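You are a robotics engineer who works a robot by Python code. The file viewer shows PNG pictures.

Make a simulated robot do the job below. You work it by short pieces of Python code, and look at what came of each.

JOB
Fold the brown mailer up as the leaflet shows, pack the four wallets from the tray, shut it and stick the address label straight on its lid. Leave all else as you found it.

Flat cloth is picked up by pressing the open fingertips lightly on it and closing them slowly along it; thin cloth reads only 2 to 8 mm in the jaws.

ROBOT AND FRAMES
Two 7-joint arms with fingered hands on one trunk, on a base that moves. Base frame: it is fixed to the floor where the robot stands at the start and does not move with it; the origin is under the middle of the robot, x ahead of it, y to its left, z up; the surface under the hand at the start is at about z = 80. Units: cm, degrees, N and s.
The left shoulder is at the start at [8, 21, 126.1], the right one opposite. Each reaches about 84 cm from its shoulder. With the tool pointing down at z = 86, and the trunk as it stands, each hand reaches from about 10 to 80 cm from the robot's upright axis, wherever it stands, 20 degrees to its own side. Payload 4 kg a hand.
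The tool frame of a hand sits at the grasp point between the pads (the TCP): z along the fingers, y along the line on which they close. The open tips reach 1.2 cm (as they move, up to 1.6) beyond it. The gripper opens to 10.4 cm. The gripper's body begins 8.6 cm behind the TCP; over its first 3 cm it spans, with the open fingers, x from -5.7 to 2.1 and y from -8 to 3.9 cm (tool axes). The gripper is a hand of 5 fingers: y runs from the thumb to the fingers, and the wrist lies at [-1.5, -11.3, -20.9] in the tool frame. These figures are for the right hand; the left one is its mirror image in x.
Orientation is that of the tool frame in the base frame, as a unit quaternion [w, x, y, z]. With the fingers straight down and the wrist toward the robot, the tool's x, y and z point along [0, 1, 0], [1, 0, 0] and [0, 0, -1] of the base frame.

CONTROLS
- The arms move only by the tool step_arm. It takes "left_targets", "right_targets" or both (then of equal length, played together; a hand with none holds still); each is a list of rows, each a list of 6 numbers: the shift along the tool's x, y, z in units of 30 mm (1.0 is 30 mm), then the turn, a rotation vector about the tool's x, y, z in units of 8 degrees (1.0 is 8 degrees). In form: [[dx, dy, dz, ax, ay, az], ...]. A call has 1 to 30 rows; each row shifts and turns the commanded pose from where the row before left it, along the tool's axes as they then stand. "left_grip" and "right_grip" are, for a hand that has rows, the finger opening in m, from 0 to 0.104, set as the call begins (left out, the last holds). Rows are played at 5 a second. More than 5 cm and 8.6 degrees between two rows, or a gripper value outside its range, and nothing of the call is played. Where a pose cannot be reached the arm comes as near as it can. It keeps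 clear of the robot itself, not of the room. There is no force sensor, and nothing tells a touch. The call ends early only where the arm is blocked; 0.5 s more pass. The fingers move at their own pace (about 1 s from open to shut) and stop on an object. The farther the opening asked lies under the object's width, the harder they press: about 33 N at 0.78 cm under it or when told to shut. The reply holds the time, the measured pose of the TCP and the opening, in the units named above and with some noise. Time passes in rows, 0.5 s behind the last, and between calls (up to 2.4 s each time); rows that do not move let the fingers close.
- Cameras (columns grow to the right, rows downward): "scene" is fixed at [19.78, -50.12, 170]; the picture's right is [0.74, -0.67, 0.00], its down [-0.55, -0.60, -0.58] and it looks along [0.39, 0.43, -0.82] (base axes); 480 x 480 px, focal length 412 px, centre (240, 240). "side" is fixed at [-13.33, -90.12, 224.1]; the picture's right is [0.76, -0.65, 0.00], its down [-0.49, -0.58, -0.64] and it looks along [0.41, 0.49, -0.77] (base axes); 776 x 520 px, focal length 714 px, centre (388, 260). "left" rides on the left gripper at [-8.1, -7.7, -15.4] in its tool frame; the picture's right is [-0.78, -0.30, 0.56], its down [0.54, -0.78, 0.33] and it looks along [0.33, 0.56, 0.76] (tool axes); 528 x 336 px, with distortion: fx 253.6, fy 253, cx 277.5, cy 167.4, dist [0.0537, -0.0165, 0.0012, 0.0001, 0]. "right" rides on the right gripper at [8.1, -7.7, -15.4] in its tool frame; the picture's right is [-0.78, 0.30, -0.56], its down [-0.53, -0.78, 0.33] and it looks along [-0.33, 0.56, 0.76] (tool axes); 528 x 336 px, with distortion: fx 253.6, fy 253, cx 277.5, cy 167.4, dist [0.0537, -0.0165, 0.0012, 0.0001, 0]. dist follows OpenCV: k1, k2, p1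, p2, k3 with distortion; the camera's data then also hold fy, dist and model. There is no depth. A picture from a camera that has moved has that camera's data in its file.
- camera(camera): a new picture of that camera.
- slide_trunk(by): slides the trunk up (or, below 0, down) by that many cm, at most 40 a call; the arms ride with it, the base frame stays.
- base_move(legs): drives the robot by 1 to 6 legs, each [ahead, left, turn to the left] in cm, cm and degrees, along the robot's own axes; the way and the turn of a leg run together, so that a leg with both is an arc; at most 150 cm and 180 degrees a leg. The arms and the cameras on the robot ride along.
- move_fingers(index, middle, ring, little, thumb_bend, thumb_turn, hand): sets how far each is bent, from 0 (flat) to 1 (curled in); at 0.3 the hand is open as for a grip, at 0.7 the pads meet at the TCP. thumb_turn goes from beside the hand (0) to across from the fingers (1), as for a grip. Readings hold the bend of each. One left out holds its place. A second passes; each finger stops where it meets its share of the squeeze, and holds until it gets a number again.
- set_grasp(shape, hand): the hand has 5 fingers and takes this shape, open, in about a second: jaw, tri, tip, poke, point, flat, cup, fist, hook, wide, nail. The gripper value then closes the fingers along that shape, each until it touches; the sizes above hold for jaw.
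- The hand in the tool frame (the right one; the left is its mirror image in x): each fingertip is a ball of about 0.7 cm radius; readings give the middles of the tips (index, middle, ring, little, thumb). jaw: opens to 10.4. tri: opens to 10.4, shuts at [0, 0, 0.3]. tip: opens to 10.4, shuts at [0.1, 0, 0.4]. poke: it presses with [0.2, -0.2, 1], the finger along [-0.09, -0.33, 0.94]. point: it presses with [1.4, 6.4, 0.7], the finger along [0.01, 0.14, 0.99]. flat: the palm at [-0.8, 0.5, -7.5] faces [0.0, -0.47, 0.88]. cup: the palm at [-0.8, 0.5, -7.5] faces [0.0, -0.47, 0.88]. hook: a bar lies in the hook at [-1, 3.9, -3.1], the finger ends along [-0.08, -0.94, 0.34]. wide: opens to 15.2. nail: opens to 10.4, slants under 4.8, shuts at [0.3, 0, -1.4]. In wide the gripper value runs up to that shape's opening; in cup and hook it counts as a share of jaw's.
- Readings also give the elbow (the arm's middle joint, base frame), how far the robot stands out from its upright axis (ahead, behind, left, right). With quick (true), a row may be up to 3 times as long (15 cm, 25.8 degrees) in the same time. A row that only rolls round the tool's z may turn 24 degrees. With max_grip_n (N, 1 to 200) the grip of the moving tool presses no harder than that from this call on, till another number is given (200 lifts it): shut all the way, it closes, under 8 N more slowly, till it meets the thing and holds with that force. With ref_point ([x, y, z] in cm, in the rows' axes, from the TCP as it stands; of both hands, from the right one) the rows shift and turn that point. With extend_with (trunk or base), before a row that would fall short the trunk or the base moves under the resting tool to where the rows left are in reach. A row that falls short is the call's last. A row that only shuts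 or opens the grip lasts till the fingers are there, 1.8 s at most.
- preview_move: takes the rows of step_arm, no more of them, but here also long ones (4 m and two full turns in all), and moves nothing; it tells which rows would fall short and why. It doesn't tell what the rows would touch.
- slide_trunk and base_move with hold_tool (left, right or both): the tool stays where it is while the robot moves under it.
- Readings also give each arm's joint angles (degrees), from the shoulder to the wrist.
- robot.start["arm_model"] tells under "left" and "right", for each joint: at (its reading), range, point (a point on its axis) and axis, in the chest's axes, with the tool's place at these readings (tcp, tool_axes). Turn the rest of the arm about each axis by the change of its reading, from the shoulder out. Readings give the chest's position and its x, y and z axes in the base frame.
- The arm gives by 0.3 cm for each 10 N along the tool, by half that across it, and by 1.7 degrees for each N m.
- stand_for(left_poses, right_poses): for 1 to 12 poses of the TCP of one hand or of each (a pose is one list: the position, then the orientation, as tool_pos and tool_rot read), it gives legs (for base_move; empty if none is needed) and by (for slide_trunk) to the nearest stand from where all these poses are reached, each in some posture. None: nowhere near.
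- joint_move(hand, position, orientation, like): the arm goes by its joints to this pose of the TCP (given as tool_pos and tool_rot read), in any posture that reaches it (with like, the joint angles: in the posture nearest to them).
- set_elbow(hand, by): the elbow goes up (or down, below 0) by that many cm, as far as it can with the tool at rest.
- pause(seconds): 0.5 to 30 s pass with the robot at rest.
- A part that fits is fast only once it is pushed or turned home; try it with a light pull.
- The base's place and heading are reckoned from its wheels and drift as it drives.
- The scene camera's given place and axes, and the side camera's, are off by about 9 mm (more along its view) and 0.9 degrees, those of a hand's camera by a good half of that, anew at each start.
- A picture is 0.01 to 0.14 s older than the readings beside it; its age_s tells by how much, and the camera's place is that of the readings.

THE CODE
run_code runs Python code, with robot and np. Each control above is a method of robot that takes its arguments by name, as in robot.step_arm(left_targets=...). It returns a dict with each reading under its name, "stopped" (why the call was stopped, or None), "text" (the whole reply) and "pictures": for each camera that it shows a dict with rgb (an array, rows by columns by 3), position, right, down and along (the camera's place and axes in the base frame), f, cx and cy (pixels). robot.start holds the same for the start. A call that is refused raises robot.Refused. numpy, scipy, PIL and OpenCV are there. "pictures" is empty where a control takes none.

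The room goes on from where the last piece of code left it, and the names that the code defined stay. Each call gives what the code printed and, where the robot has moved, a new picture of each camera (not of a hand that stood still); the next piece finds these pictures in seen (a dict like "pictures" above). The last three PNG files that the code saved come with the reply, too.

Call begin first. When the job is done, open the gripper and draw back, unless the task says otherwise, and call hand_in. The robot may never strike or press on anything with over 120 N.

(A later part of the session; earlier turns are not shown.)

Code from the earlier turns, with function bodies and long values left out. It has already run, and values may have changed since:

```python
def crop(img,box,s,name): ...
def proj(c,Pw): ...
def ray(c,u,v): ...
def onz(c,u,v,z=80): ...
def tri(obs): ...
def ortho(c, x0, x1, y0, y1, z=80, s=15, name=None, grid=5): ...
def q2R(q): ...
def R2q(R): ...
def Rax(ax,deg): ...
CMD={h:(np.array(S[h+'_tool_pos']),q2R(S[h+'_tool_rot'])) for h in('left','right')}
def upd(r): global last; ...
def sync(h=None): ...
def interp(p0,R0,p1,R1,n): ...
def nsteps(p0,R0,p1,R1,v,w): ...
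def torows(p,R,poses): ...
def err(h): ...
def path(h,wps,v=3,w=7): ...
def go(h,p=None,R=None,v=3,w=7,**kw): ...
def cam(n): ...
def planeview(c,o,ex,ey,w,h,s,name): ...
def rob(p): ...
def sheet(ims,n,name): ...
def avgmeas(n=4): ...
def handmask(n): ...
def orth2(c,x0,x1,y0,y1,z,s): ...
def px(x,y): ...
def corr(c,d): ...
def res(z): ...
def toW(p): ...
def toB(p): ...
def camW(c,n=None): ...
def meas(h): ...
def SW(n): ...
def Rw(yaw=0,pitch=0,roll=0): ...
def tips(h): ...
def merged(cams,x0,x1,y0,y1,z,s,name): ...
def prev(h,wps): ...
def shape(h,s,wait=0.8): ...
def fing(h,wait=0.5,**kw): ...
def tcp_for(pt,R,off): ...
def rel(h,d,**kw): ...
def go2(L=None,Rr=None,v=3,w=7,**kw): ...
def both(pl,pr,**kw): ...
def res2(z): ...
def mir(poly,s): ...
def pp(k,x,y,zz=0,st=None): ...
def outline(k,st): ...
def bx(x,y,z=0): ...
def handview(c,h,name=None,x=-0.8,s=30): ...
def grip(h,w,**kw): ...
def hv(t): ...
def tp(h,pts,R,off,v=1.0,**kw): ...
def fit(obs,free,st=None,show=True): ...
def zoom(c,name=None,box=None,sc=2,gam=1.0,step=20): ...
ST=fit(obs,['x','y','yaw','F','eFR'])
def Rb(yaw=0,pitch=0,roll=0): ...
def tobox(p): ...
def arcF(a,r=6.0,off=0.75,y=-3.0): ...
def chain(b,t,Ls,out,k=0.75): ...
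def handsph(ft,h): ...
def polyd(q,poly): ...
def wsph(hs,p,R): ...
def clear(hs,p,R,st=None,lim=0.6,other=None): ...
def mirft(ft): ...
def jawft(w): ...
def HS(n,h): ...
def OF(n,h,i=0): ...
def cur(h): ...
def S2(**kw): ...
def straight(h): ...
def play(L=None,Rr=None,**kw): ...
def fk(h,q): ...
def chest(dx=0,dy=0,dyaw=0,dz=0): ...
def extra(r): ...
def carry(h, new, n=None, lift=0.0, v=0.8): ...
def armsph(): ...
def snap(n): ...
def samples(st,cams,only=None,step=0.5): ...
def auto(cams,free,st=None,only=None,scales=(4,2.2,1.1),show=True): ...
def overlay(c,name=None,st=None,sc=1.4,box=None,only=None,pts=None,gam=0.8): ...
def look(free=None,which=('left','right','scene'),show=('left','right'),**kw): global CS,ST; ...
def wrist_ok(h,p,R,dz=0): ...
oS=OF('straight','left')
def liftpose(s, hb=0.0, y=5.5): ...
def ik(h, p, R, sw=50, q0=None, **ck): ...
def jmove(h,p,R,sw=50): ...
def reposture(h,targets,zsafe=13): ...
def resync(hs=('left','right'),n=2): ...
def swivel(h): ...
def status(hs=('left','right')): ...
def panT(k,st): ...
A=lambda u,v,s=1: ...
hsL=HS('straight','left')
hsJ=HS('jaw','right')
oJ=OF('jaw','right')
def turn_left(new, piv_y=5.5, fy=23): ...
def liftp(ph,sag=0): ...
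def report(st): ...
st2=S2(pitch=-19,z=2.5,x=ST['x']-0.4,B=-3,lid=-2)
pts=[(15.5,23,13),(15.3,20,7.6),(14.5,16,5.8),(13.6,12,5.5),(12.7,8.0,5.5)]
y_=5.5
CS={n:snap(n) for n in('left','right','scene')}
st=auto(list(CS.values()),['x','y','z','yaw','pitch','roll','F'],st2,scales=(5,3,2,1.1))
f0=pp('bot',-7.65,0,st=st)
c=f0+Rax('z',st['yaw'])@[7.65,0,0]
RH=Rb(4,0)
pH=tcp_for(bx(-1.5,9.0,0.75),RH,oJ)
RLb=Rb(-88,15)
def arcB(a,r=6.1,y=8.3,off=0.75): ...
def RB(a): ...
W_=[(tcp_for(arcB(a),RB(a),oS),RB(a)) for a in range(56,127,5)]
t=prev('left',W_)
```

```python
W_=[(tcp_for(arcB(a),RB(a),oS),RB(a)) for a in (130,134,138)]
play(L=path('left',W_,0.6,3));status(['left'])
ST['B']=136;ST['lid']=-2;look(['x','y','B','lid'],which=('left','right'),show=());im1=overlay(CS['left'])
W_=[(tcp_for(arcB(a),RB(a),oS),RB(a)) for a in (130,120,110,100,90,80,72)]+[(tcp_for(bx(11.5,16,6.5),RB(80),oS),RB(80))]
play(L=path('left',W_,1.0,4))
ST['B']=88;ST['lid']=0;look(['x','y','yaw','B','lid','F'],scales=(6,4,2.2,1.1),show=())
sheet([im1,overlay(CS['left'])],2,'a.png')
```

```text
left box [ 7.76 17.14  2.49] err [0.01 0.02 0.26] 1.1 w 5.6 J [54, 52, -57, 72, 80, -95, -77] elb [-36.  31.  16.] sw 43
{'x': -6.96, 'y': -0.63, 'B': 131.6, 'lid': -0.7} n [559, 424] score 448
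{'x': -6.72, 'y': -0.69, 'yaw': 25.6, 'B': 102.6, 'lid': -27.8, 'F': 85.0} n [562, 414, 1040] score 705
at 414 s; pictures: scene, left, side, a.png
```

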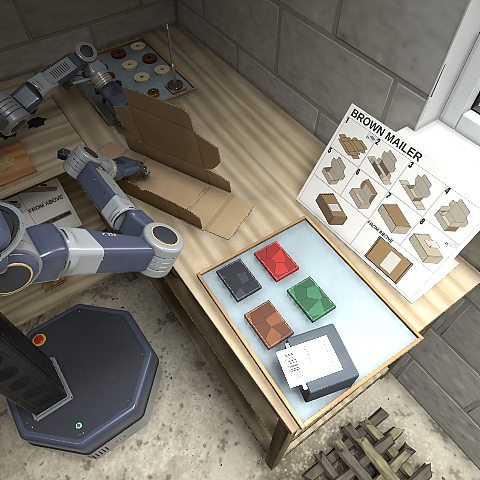

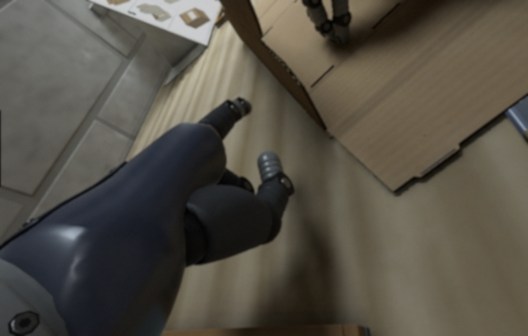

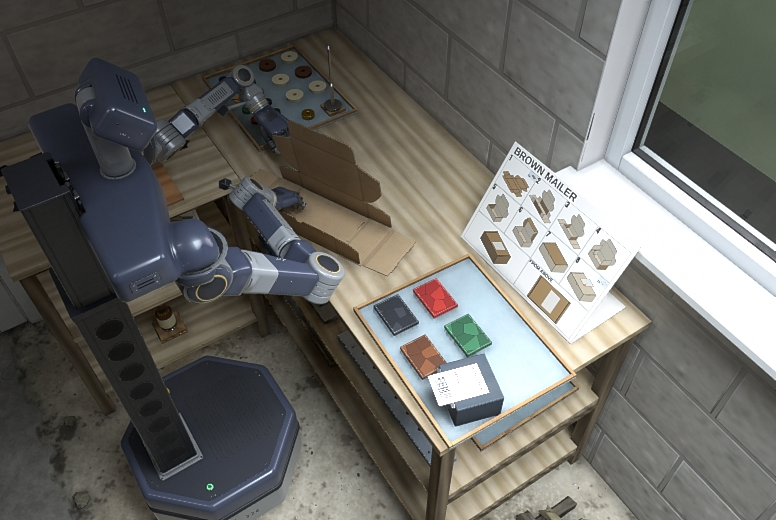

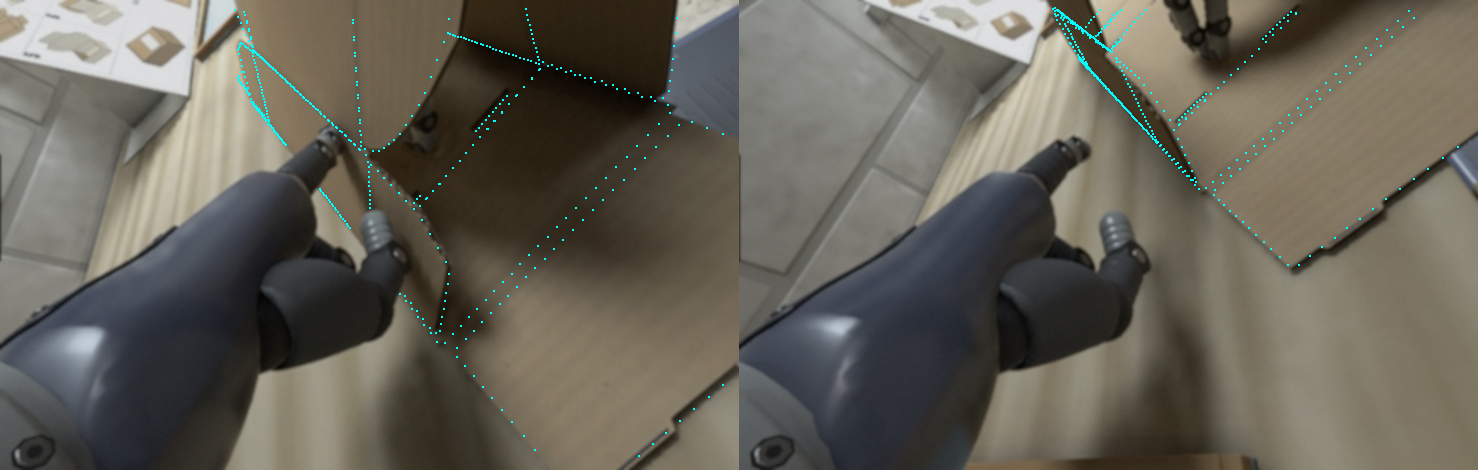

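```python
CS['side']=snap('side')
for b in(85,95):
    s_=auto([CS['left'],CS['scene'],CS['side']],['B'],S2(B=b,lid=0),scales=(4,2.2,1.1))
ST=auto([CS['left'],CS['scene'],CS['side']],['B','lid','T'],s_,scales=(1.5,1.0))
sheet([overlay(CS['scene'],sc=3.5,box=(70,70,270,250)),overlay(CS['left'],sc=3,box=(150,0,400,200))],2,'a.png')
```

```text
{'B': 88.3} n [618, 1041, 999] score 754
{'B': 99.8} n [564, 1041, 999] score 864
{'B': 99.8, 'lid': 0.0, 'T': -0.8} n [559, 1041, 999] score 870
at 416 s; pictures: a.png
```

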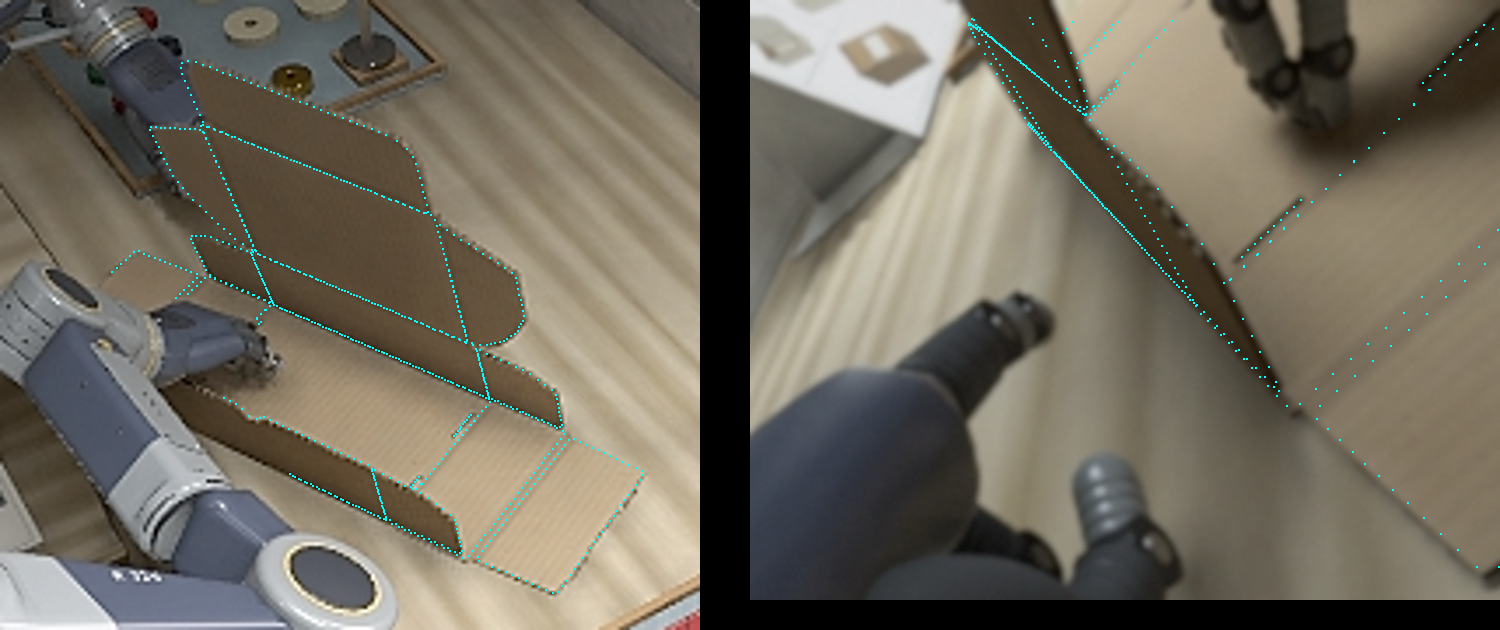

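```python
ST['T']=0;ST['lid']=0
RLb=Rb(-80,5)
def arcD(a,r=17,y=13.5,off=0.8): return pp('B',7.65+r,y,off,S2(B=a))
pts=[bx(12,23,8),bx(8,23,17),bx(2,22,17.5),arcD(106),arcD(95),arcD(80),arcD(65)]
for q,a in zip(pts,[100]*4+[95,80,65]):
    p=tcp_for(q,RLb,oS);print(np.round(tobox(q),1),wrist_ok('left',p,RLb),clear(hsL,p,RLb,S2(B=a),0.5,other=cur('right')))
go('left',tcp_for(pts[0],RB(80),oS),RB(80),v=2);go('left',tcp_for(pts[1],RLb,oS),RLb,v=2);tp('left',pts[2:4],RLb,oS,v=1.5)
def pushback(a):
    global ST
    tp('left',[arcD(x) for x in np.linspace(100,a,6)],RLb,oS,v=1.2)
    s_=auto([snap('scene'),snap('side')],['B'],S2(B=a),scales=(4,2.2,1.1))
    tp('left',[arcD(x) for x in np.linspace(a,106,6)[1:]],RLb,oS,v=1.2)
    cams=[snap('scene'),snap('side')];r=[auto(cams,['B'],S2(B=b),scales=(4,2.2,1.1)) for b in(97,90,83)]
    return r
r=pushback(65)
```

```text
[12. 23.  8.] 48.0 []
[ 8. 23. 17.] 43.2 []
[ 2.  22.  17.5] 37.3 []
[ 2.2 13.5 16.2] 34.6 []
[ 5.4 13.5 17. ] 37.7 ['dL:ind2 0.0']
[ 9.8 13.5 17. ] 42.0 ['dL:ind3 0.1']
[14.1 13.5 15.8] 46.3 ['dL:ind3 0.1']
{'B': 65.5} n [1033, 994] score 469
{'B': 95.0} n [1041, 1002] score 359
{'B': 78.2} n [1041, 1002] score 498
{'B': 78.5} n [1041, 1002] score 498
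at 432 s; pictures: scene, left, side
```

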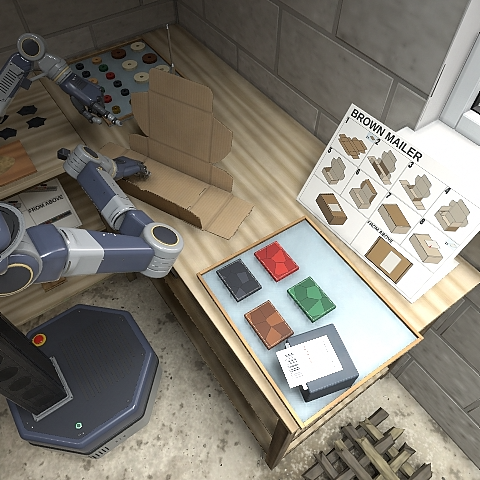

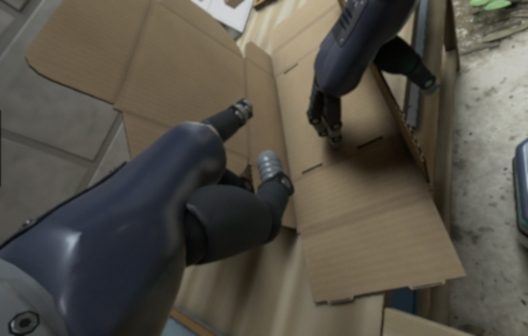

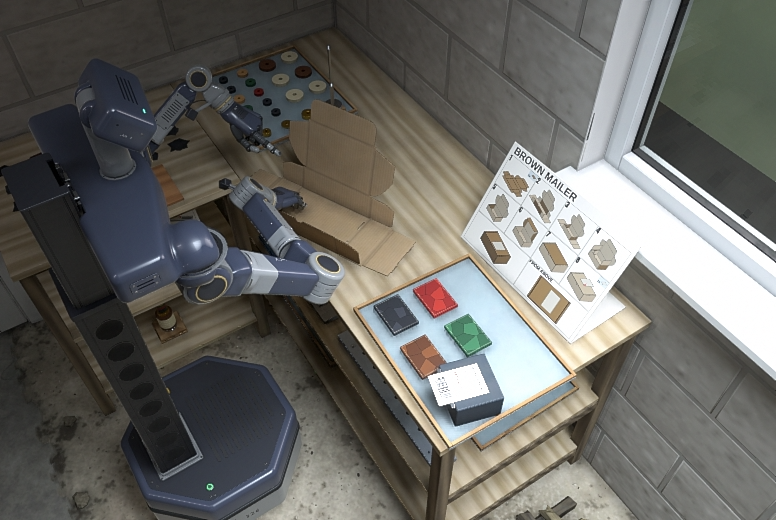

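```python
ST['B']=78.3
R2=Rb(-98,5)
go('left',tcp_for(bx(3,23,17),RLb,oS),RLb,v=2);go('left',tcp_for(bx(14,23,17),R2,oS),R2,v=2)
tp('left',[arcD(72,off=-0.75)]+[arcD(a,off=-0.75) for a in(78,82,86,87.5)],R2,oS,v=0.8)
tp('left',[arcD(74,off=-0.75),bx(14,23,17)],R2,oS,v=1.5)
ST=auto([snap('scene'),snap('side')],['B'],S2(B=87),scales=(3,2.2,1.1))
RH=Rb(65,0);pH=bx(-2.2,-3.2,0.1)
print(clear(hsJ,pH+[0,0,1],RH,ST,1.0),ik('right',pH,RH,60))
W_=[(CMD['right'][0]+[0,0,9],Rb(4,0)),(bx(-4,-3,11),Rb(40)),(pH+[0,0,10],RH),(pH+[0,0,2],RH)]
for p,R in path('right',W_,3,10):
    c=clear(hsJ,p,R,ST,0.2)
    if c:print(np.round(tobox(p),1),c)
t=prev('right',W_);assert 'every' in t,t
play(Rr=path('right',W_,2,6));resync();go('right',pH+[0,0,0.1],v=0.6);status()
go('left',tcp_for(bx(3,24,15),Rb(-80,0),oS),Rb(-80,0))
look(['x','y','yaw','B','F'])
```

```text
{'B': 89.2} n [1037, 1000] score 522
['bot:mid3 -0.2', 'table:mid3 0.0'] (array([ 17. ,  58.6, -75.4,  71.2,  81.1, -64.3, -45.1]), 0.0, array([-23., -40.,  19.]))
left box [16.51 32.2  13.54] err [-0.19 -0.03 -0.12] 0.2 w 5.02 J [58, 76, -53, 41, 96, -105, -90] elb [-35.  36.  27.] sw 51
right box [-2.2  -3.2   1.28] err [0.   0.   1.08] 1.5 w 9.67 J [19, 58, -76, 74, 81, -64, -44] elb [-24. -40.  19.] sw 60
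{'x': -6.83, 'y': -1.01, 'yaw': 25.2, 'B': 88.1, 'F': 85.6} n [639, 423, 948] score 811
at 455 s; pictures: scene, right, left, side, a.png
```

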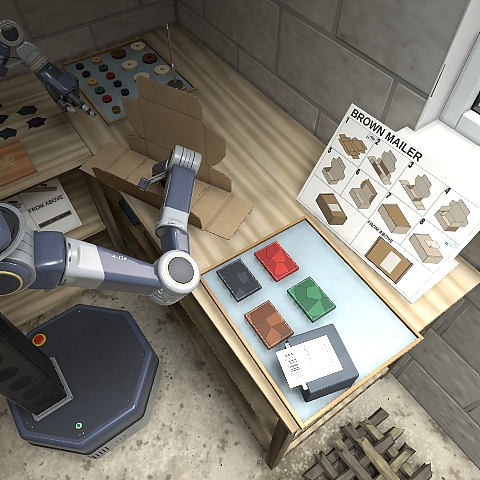

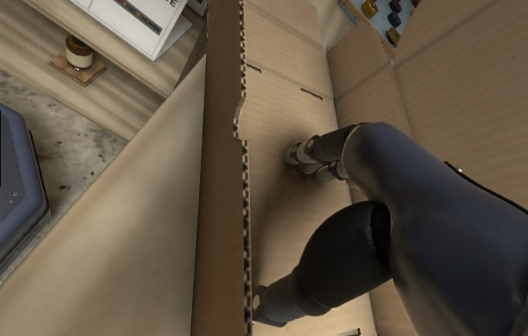

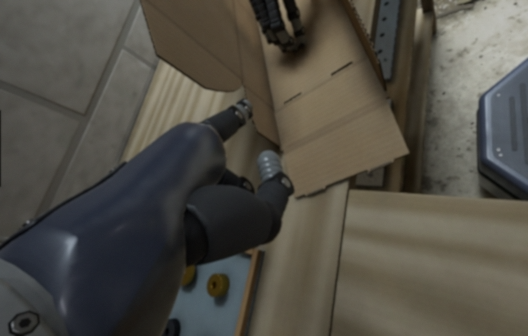

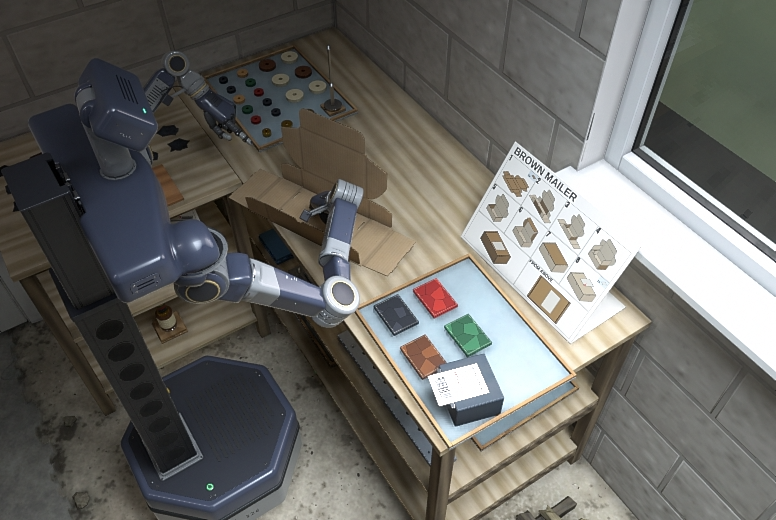

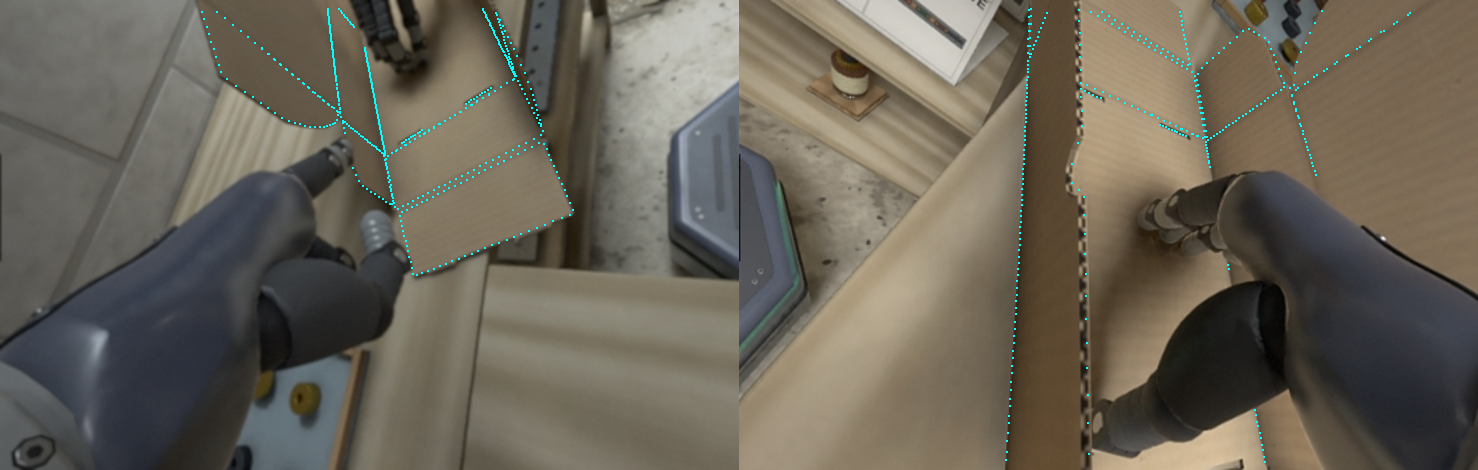

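```python
ST['B']=88.5
def earpt(k,e,r=5.6,zt=2.6,off=0.75,st=None):
    s_=dict(st or ST);s_[k]=e;sy=1 if k[-1]=='L' else -1;sx=-1 if k[1]=='F' else 1
    return pp(k,sx*(7.65+zt),sy*(11.45+r),-off,s_)
def earR(k,e):
    sy=1 if k[-1]=='L' else -1
    y=np.interp(e,[0,60,135],[-50,-65,-95]) if k[1]=='F' else np.interp(e,[0,60,135],[-106,-100,-72])
    return Rb(sy*y,0)
for k in('eFL','eBL'):
    for e in(-12,0,30,60,90,115,135):
        R=earR(k,e);p=tcp_for(earpt(k,e),R,oS);print(k,e,np.round(tobox(earpt(k,e)),1),wrist_ok('left',p,R),clear(hsL,p,R,S2(**{k:max(e,0)}),0.4,other=cur('right')))
```

```text
eFL -12 [-9.7 16.8  2.5] 19.5 []
eFL 0 [-8.6 17.   2.6] 20.2 ['eFL:ind3 0.0']
eFL 30 [-5.7 16.7  2.8] 24.0 ['eFL:ind3 0.0']
eFL 60 [-3.4 14.9  3. ] 27.6 ['eFL:ind3 0.0']
eFL 90 [-2.3 12.2  3.1] 31.9 ['eFL:ind3 0.0']
eFL 115 [-2.5  9.8  3.1] 34.7 ['eFL:ind3 0.0']
eFL 135 [-3.4  8.   3. ] 36.5 ['eFL:ind3 0.0']
eBL -12 [ 9.6 16.8  2.6] 53.2 []
eBL 0 [ 8.5 17.   2.7] 52.1 ['eBL:ind3 0.0']
eBL 30 [ 5.6 16.7  2.7] 48.4 ['eBL:ind3 0.0']
eBL 60 [ 3.2 14.9  2.8] 45.0 ['eBL:ind3 0.0']
eBL 90 [ 2.1 12.2  2.8] 39.9 ['eBL:ind3 0.0']
eBL 115 [2.3 9.8 2.8] 36.7 ['eBL:ind3 0.0']
eBL 135 [3.2 8.  2.8] 34.9 ['eBL:ind3 0.0']
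at 455 s; pictures: none, as the robot has not moved
```

```python
rel('right',[0,0,1.6],v=1)
r=upd(robot.slide_trunk(by=8,hold_tool='both'));resync();go('right',pH+[0,0,0.15],RH,v=0.6)
def earR(k,e):
    sy=1 if k[-1]=='L' else -1
    y=np.interp(e,[0,60,135],[-74,-78,-95]) if k[1]=='F' else np.interp(e,[0,60,135],[-106,-100,-72])
    return Rb(sy*y,0)
def earposes(k,es,h):
    o=OF('straight',h);return [(tcp_for(earpt(k,e),earR(k,e),o),earR(k,e)) for e in es]
k='eFL';P0=earposes(k,[-18],'left')[0]
W_=[(P0[0]+[0,0,11],P0[1]),P0]
for p,R in path('left',W_,2,10):
    c=clear(hsL,p,R,ST,0.4,other=cur('right'))
    if c:print(np.round(tobox(p),1),c)
t=prev('left',W_+earposes(k,[0,40,90,130],'left'));assert 'every' in t,t
play(L=path('left',W_,2.5,6));status(['left'])
play(L=earposes(k,range(-10,91,5),'left'));status()
ST[k]=88;look(['x','y','yaw','F',k],which=('left','right'),scales=(6,4,2.2,1.1))
```

```text
left box [-11.84  26.06   0.32] err [ 0.01 -0.12  0.32] 0.2 w 5.02 J [96, 84, -142, 113, 100, -15, -57] elb [-53.  40.  41.] sw 120
left box [-1.93 21.89  0.81] err [ 0.04 -0.03  0.2 ] 0.3 w 5.44 J [81, 77, -124, 95, 111, -34, -66] elb [-45.  40.  37.] sw 104
right box [-1.7  -2.85  1.3 ] err [0.17 0.21 1.05] 1.5 w 9.42 J [16, 52, -78, 65, 81, -57, -54] elb [-25. -39.  24.] sw 59
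{'x': -6.84, 'y': -0.84, 'yaw': 25.1, 'F': 82.6, 'eFL': 98.0} n [415, 415] score 473
at 471 s; pictures: scene, left, side, a.png
```

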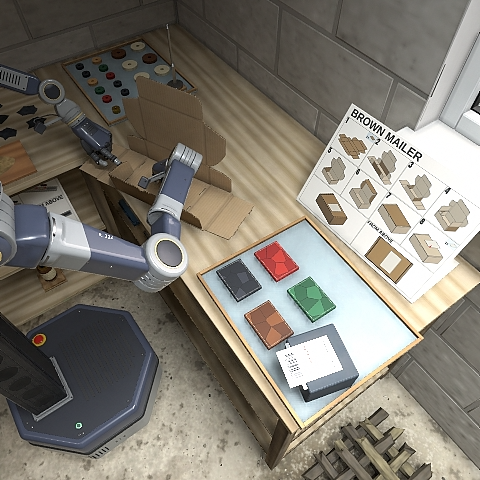

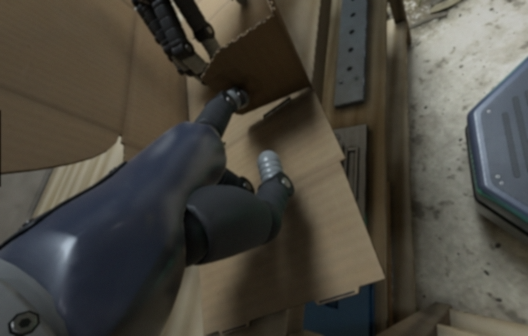

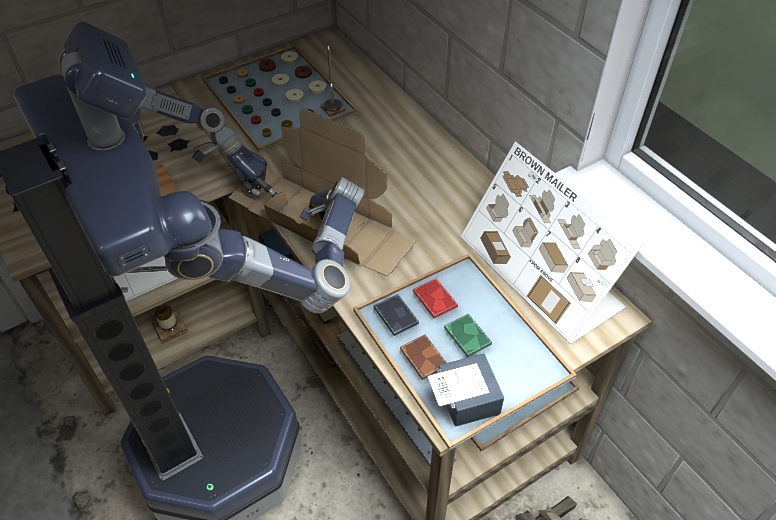

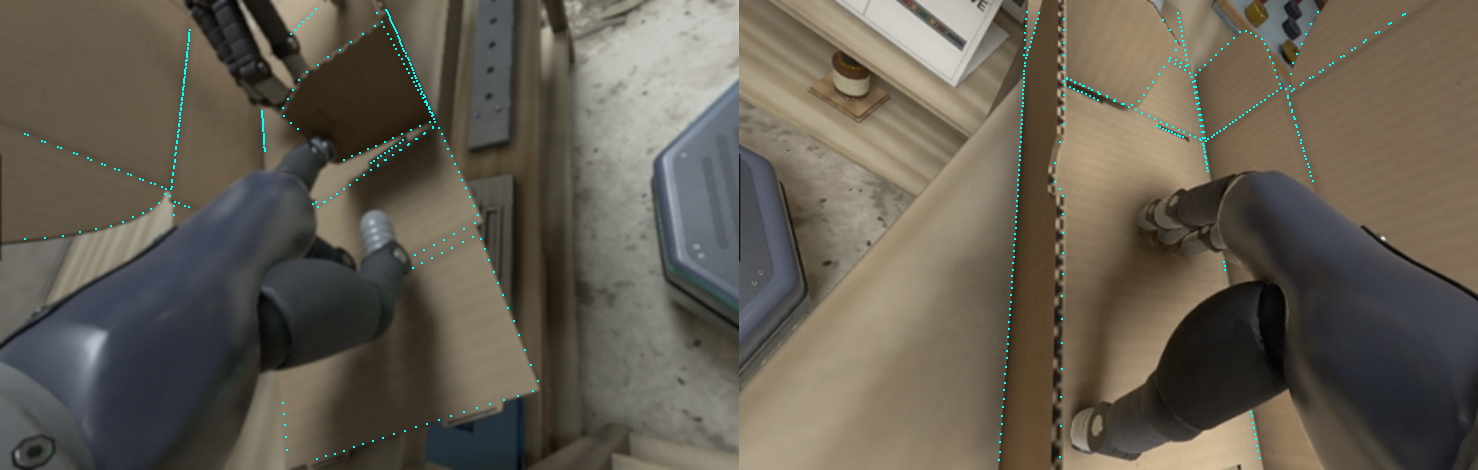

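```python
play(L=earposes(k,range(95,126,5),'left'))
ST[k]=130;look(['F',k],which=('left','right'),scales=(6,4,2.2,1.1),show=());im1=overlay(CS['left'],sc=1.2)
play(L=earposes(k,range(115,55,-10),'left'));rel('left',[0,3,1])
ST[k]=90;look(['F',k],which=('left','right'),scales=(8,4,2.2,1.1),show=())
sheet([im1,overlay(CS['left'],sc=1.2)],2,'a.png')
```

```text
{'F': 73.3, 'eFL': 131.0} n [398, 386] score 370
{'F': 76.4, 'eFL': 93.0} n [396, 421] score 417
at 480 s; pictures: scene, left, side, a.png
```

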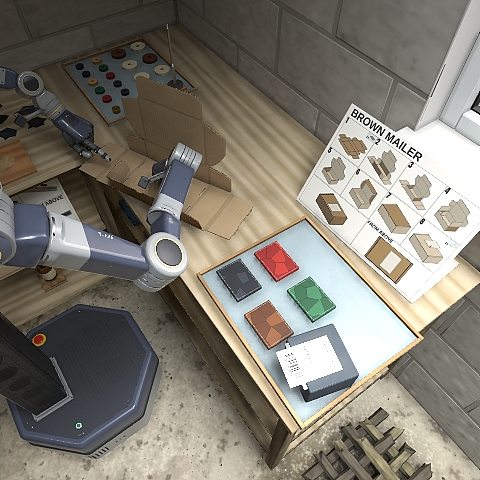

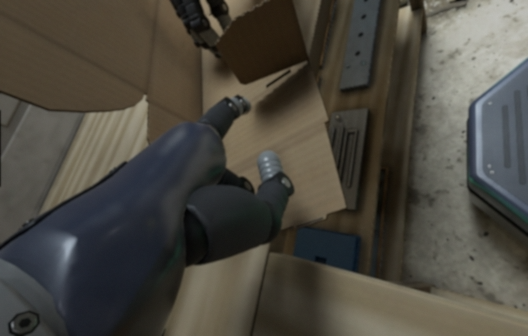

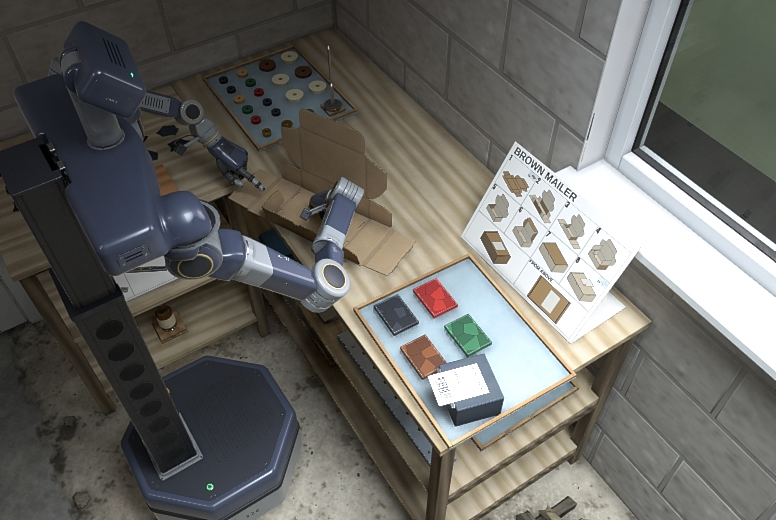

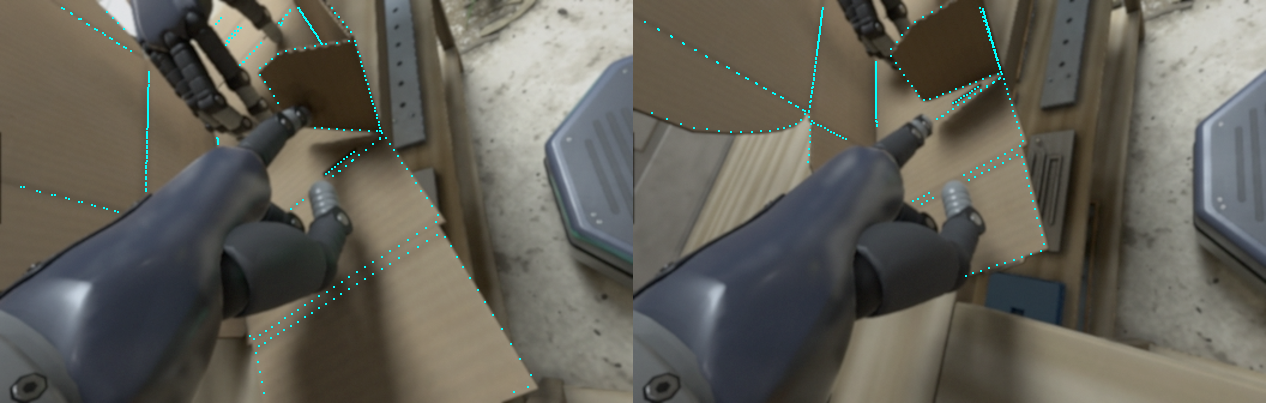

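```python
def check(h,W_,hs,st=None,lim=0.3,skip=(),oth=True):
    o='right' if h=='left' else 'left';ot=cur(o) if oth else None;n=0
    for p,R in path(h,W_,1.5,8):
        c=[a for a in clear(hs,p,R,st or ST,lim,other=ot) if not a.startswith(skip)]
        if c and n<8:print('  !',np.round(tobox(p),1),c)
        n+=bool(c)
    t=prev(h,W_[:30])
    if 'every' not in t: print(t);n+=100
    return n
def run(h,W_,v=2,w=6,**kw): return play(**{('L' if h=='left' else 'Rr'):path(h,W_,v,w)},**kw)
k='eBL';P0=earposes(k,[-16],'left')[0]
W_=[(tcp_for(bx(-2,21.5,6.5),Rb(-82),oS),Rb(-82)),(tcp_for(bx(10.5,21.5,6.5),Rb(-100),oS),Rb(-100)),(tcp_for(bx(10.3,18,3.2),P0[1],oS),P0[1]),P0]
assert check('left',W_,hsL)==0
run('left',W_)
play(L=earposes(k,range(-10,86,5),'left'));status()
ST[k]=88;look(['x','y','yaw','B',k],which=('left','right'),scales=(6,4,2.2,1.1))
```

```text
left box [ 3.58 22.32  0.54] err [0.06 0.01 0.21] 0.1 w 4.85 J [74, 74, -117, 80, 120, -46, -80] elb [-42.  39.  35.] sw 100
right box [-1.72 -2.89  1.27] err [0.15 0.34 1.02] 1.6 w 9.36 J [16, 52, -78, 64, 81, -57, -54] elb [-25. -39.  24.] sw 59
{'x': -6.96, 'y': -0.81, 'yaw': 25.3, 'B': 86.5, 'eBL': 91.0} n [387, 385] score 402
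at 490 s; pictures: scene, left, side, a.png
```

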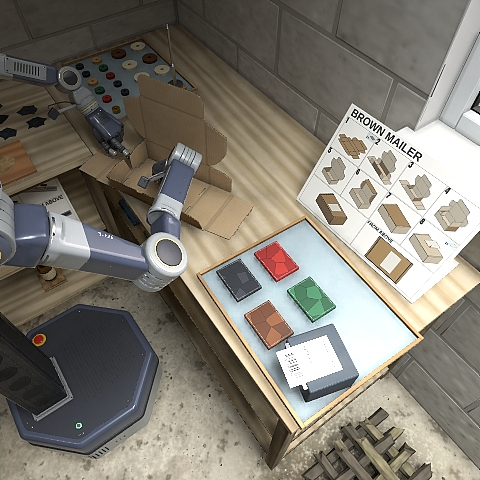

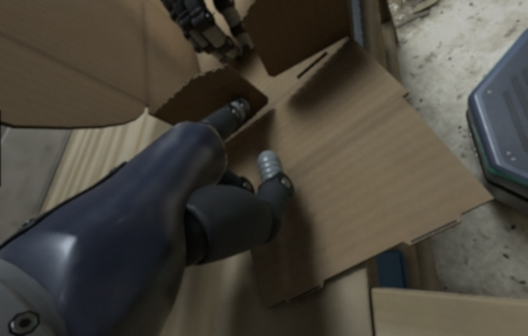

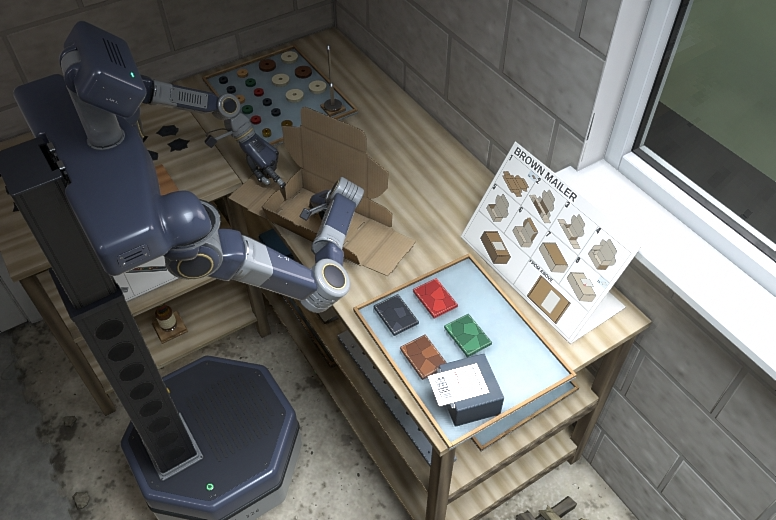

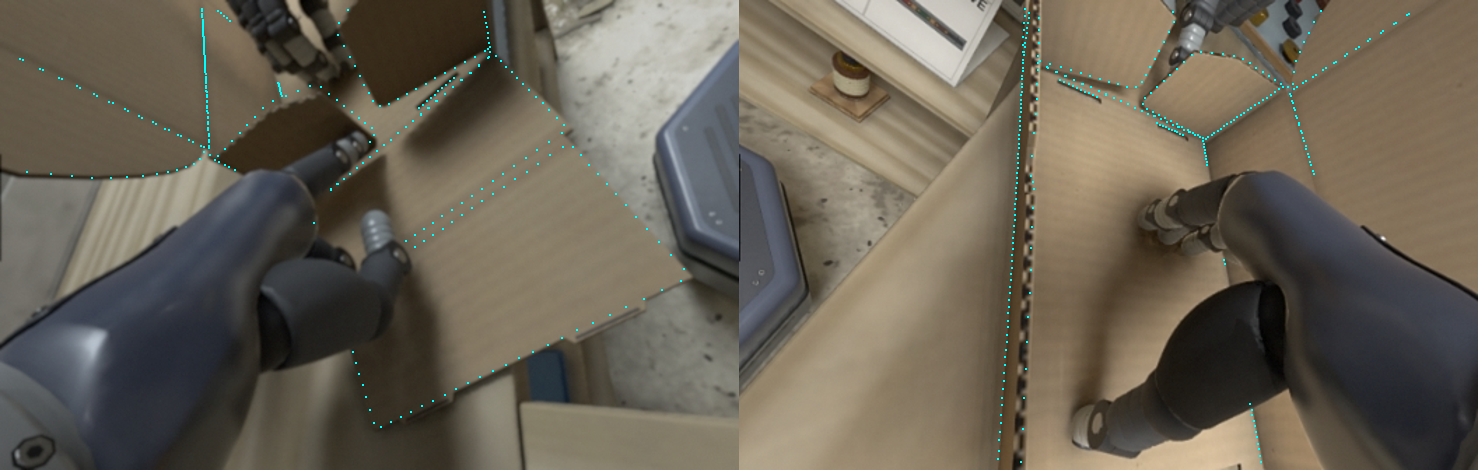

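```python
play(L=earposes(k,list(range(90,126,5))+[127],'left'))
ST[k]=128;ST['B']=80;look(['B',k],which=('right','scene'),scales=(6,4,2.2,1.1),show=());im1=overlay(CS['right'],sc=1.2)
play(L=earposes(k,range(115,55,-10),'left'));rel('left',[-1.5,4,2])
ST[k]=90;look(['B',k,'F','eFL'],which=('right','scene'),scales=(6,4,2.2,1.1),show=())
sheet([im1,overlay(CS['right'],sc=1.2)],2,'a.png')
```

```text
{'B': 81.2, 'eBL': 131.1} n [386, 933] score 463
{'B': 78.7, 'eBL': 92.8, 'F': 76.4, 'eFL': 102.9} n [413, 969] score 455
at 498 s; pictures: scene, left, side, a.png
```

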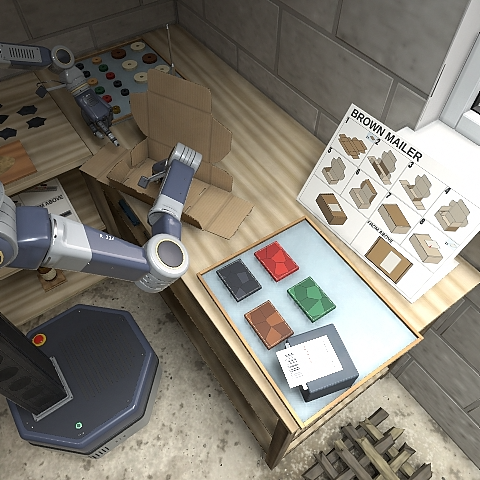

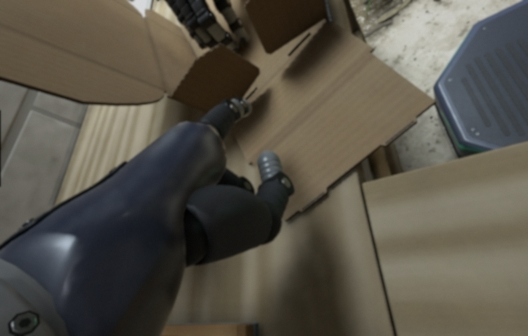

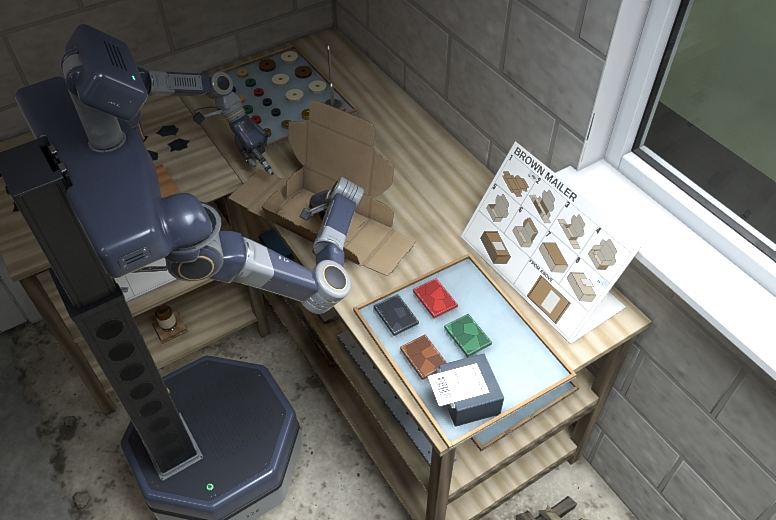

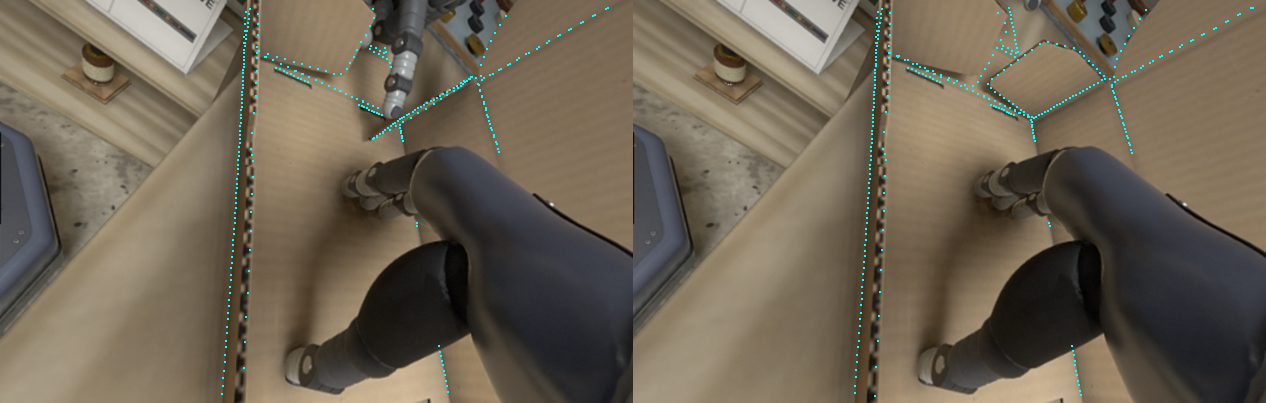

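```python
ST['eFL']=93
W_=[(tcp_for(bx(0,22,12),Rb(-80),oS),Rb(-80)),(np.array([-12,32,22.]),Rw(-45))]
assert check('left',W_,hsL)==0
run('left',W_,3)
def Fpt(y,r=4.7,F=None): return pp('F',-7.65-r,y,0,S2(F=F or ST['F']))
W_=[(CMD['right'][0]+[0,0,11],CMD['right'][1]),(bx(-8.3,0.5,12),Rb(11,0))]
assert check('right',W_,hsJ,skip=('bot','table'))==0
run('right',W_);grip('right',3.6)
go('right',Fpt(0.5,5.0,83),v=1.5);grip('right',0);go('right',Fpt(0.5,5.0,88),v=0.4);ST['F']=88
look(['x','y','yaw','F','B'],which=('right','scene'),show=())
status();print(np.round(tobox(tips('right')),1))
```

```text
{'x': -7.44, 'y': -0.85, 'yaw': 26.2, 'F': 90.0, 'B': 80.3} n [508, 951] score 521
left box [10.51 31.43 21.97] err [ 0.14 -0.01 -0.03] 0.1 w 5.05 J [86, 100, -101, 84, 134, -59, -62] elb [-48.  40.  49.] sw 105
right box [-7.39  0.48  5.23] err [-0.04  0.04  0.14] 0.2 w 0.0 J [23, 45, -92, 100, 20, -68, 44] elb [-28. -41.  22.] sw 53
[[-7.   1.2  4.8]
 [-7.  -0.8  5. ]
 [-6.9 -2.3  5.2]
 [-6.5 -3.6  6.4]
 [-8.1  0.4  5.1]]
at 513 s; pictures: scene, right, left, side
```

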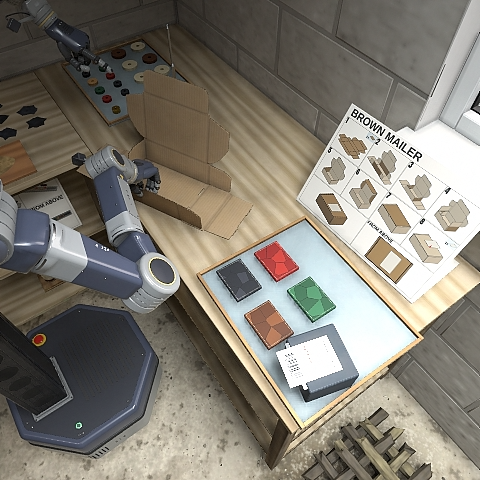

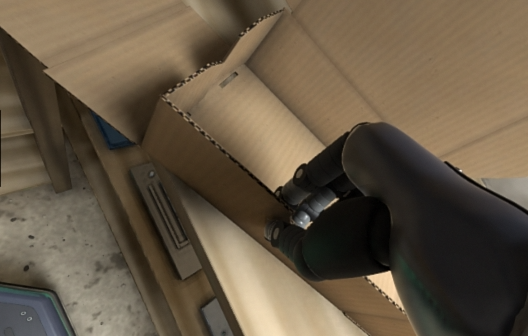

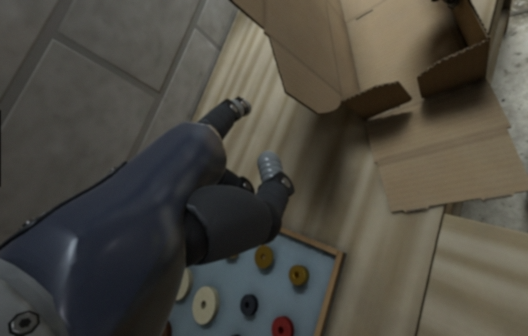

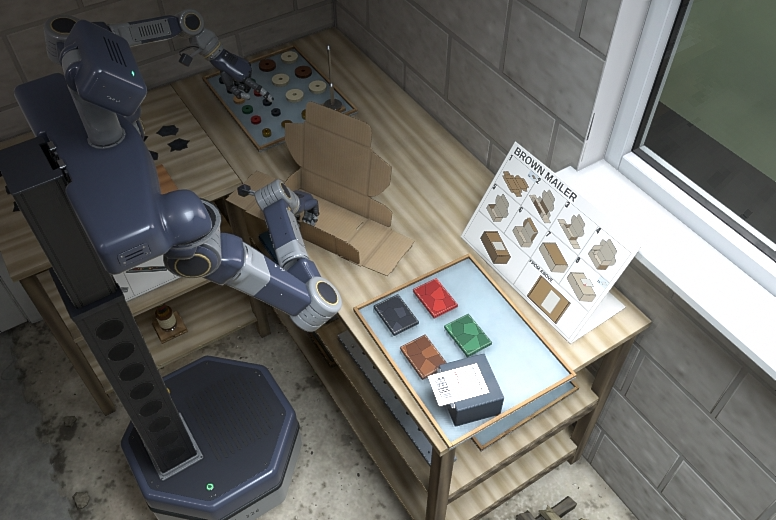

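```python
carry('right',[-5.5,-0.8,2],lift=0.7)
look(['x','y','yaw','F','B'],which=('left','right','scene'),show=('left','scene'),scales=(8,4,2.2,1.1));status(['right'])
```

```text
{'x': -5.53, 'y': -0.69, 'yaw': 2.4, 'F': 90.6, 'B': 79.8} n [668, 506, 1099] score 993
right box [-7.16  0.43  5.33] err [0.18 0.06 0.24] 0.4 w 0.0 J [3, 43, -79, 91, 8, -84, 68] elb [-27. -34.  21.] sw 48
at 516 s; pictures: scene, right, side, a.png
```

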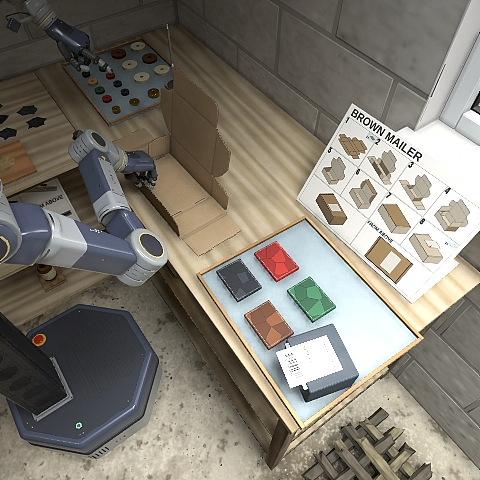

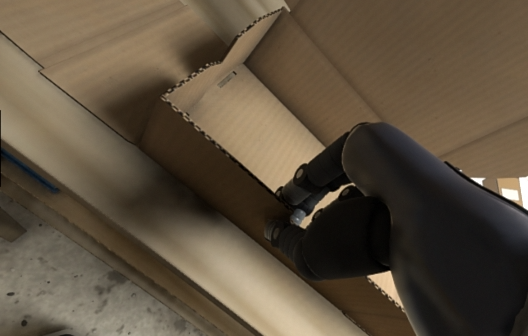

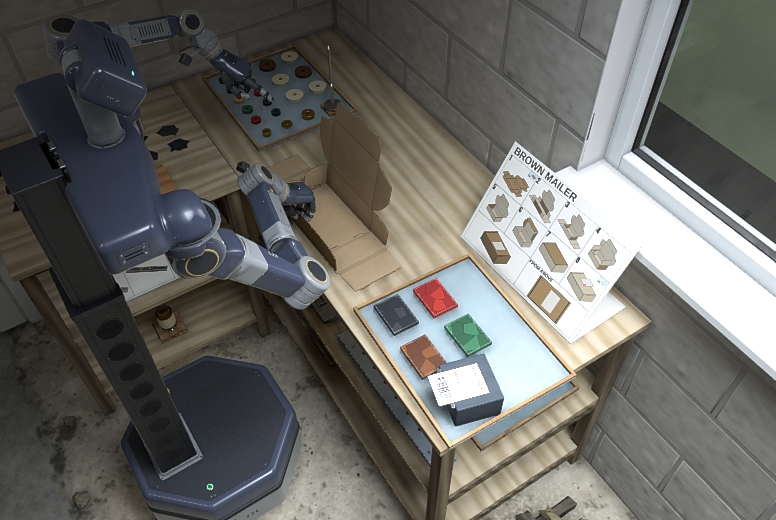

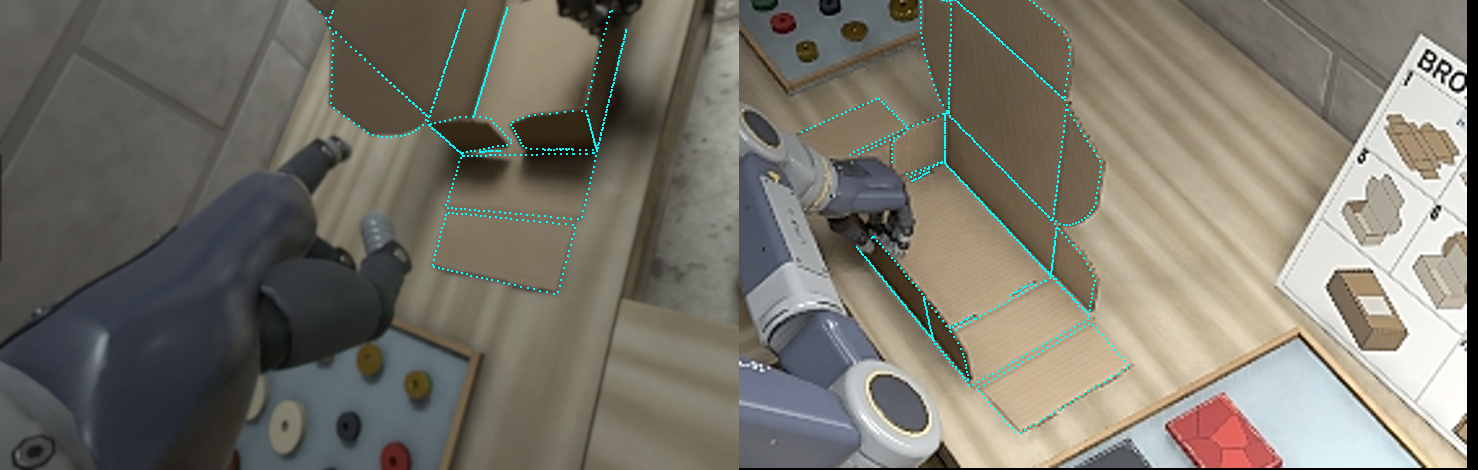

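```python
carry('right',[-7.2,-0.5,-24],lift=0.5)
grip('right',3.6);robot.pause(seconds=0.5);rel('right',[0,0,7],v=2)
look(['x','y','yaw','F','B'],which=('left','right','scene'),show=(),scales=(6,4,2.2,1.1))
W_=[(np.array([-16,-14,14.]),Rw(10)),(np.array([-14,-30,16.]),Rw(40))]
assert check('right',W_,HS(jawft(3.6),'right'))==0
run('right',W_,3);straight('right');shape('left','jaw');grip('left',10.4)
hsJL=HS('jaw','left');LH=Rb(-65,0);pL=bx(-2.2,3.2,0.25)
W_=[(pL+[-3,4,13],LH),(pL+[0,0,10],LH),(pL+[0,0,2],LH)]
n=check('left',W_,hsJL);print(n)
if n==0:
    run('left',W_,2.5);resync();go('left',pL,LH,v=0.6)
status();look(['x','y','yaw','F','B'],show=('left','right'))
```

```text
{'x': -7.25, 'y': -0.64, 'yaw': -24.7, 'F': 86.6, 'B': 80.6} n [627, 707, 1043] score 987
0
left box [-2.09  3.01  1.2 ] err [ 0.02 -0.22  0.95] 1.6 w 9.99 J [41, 72, -111, 70, 122, -49, -80] elb [-28.  31.  35.] sw 97
right box [  6.32 -29.5   16.03] err [-0.04  0.05 -0.  ] 0.2 w 5.11 J [78, 55, -84, 119, 64, -74, -6] elb [-43. -55.  26.] sw 56
{'x': -7.39, 'y': -0.88, 'yaw': -24.4, 'F': 86.5, 'B': 80.3} n [425, 648, 664] score 724
at 538 s; pictures: scene, right, left, side, a.png
```

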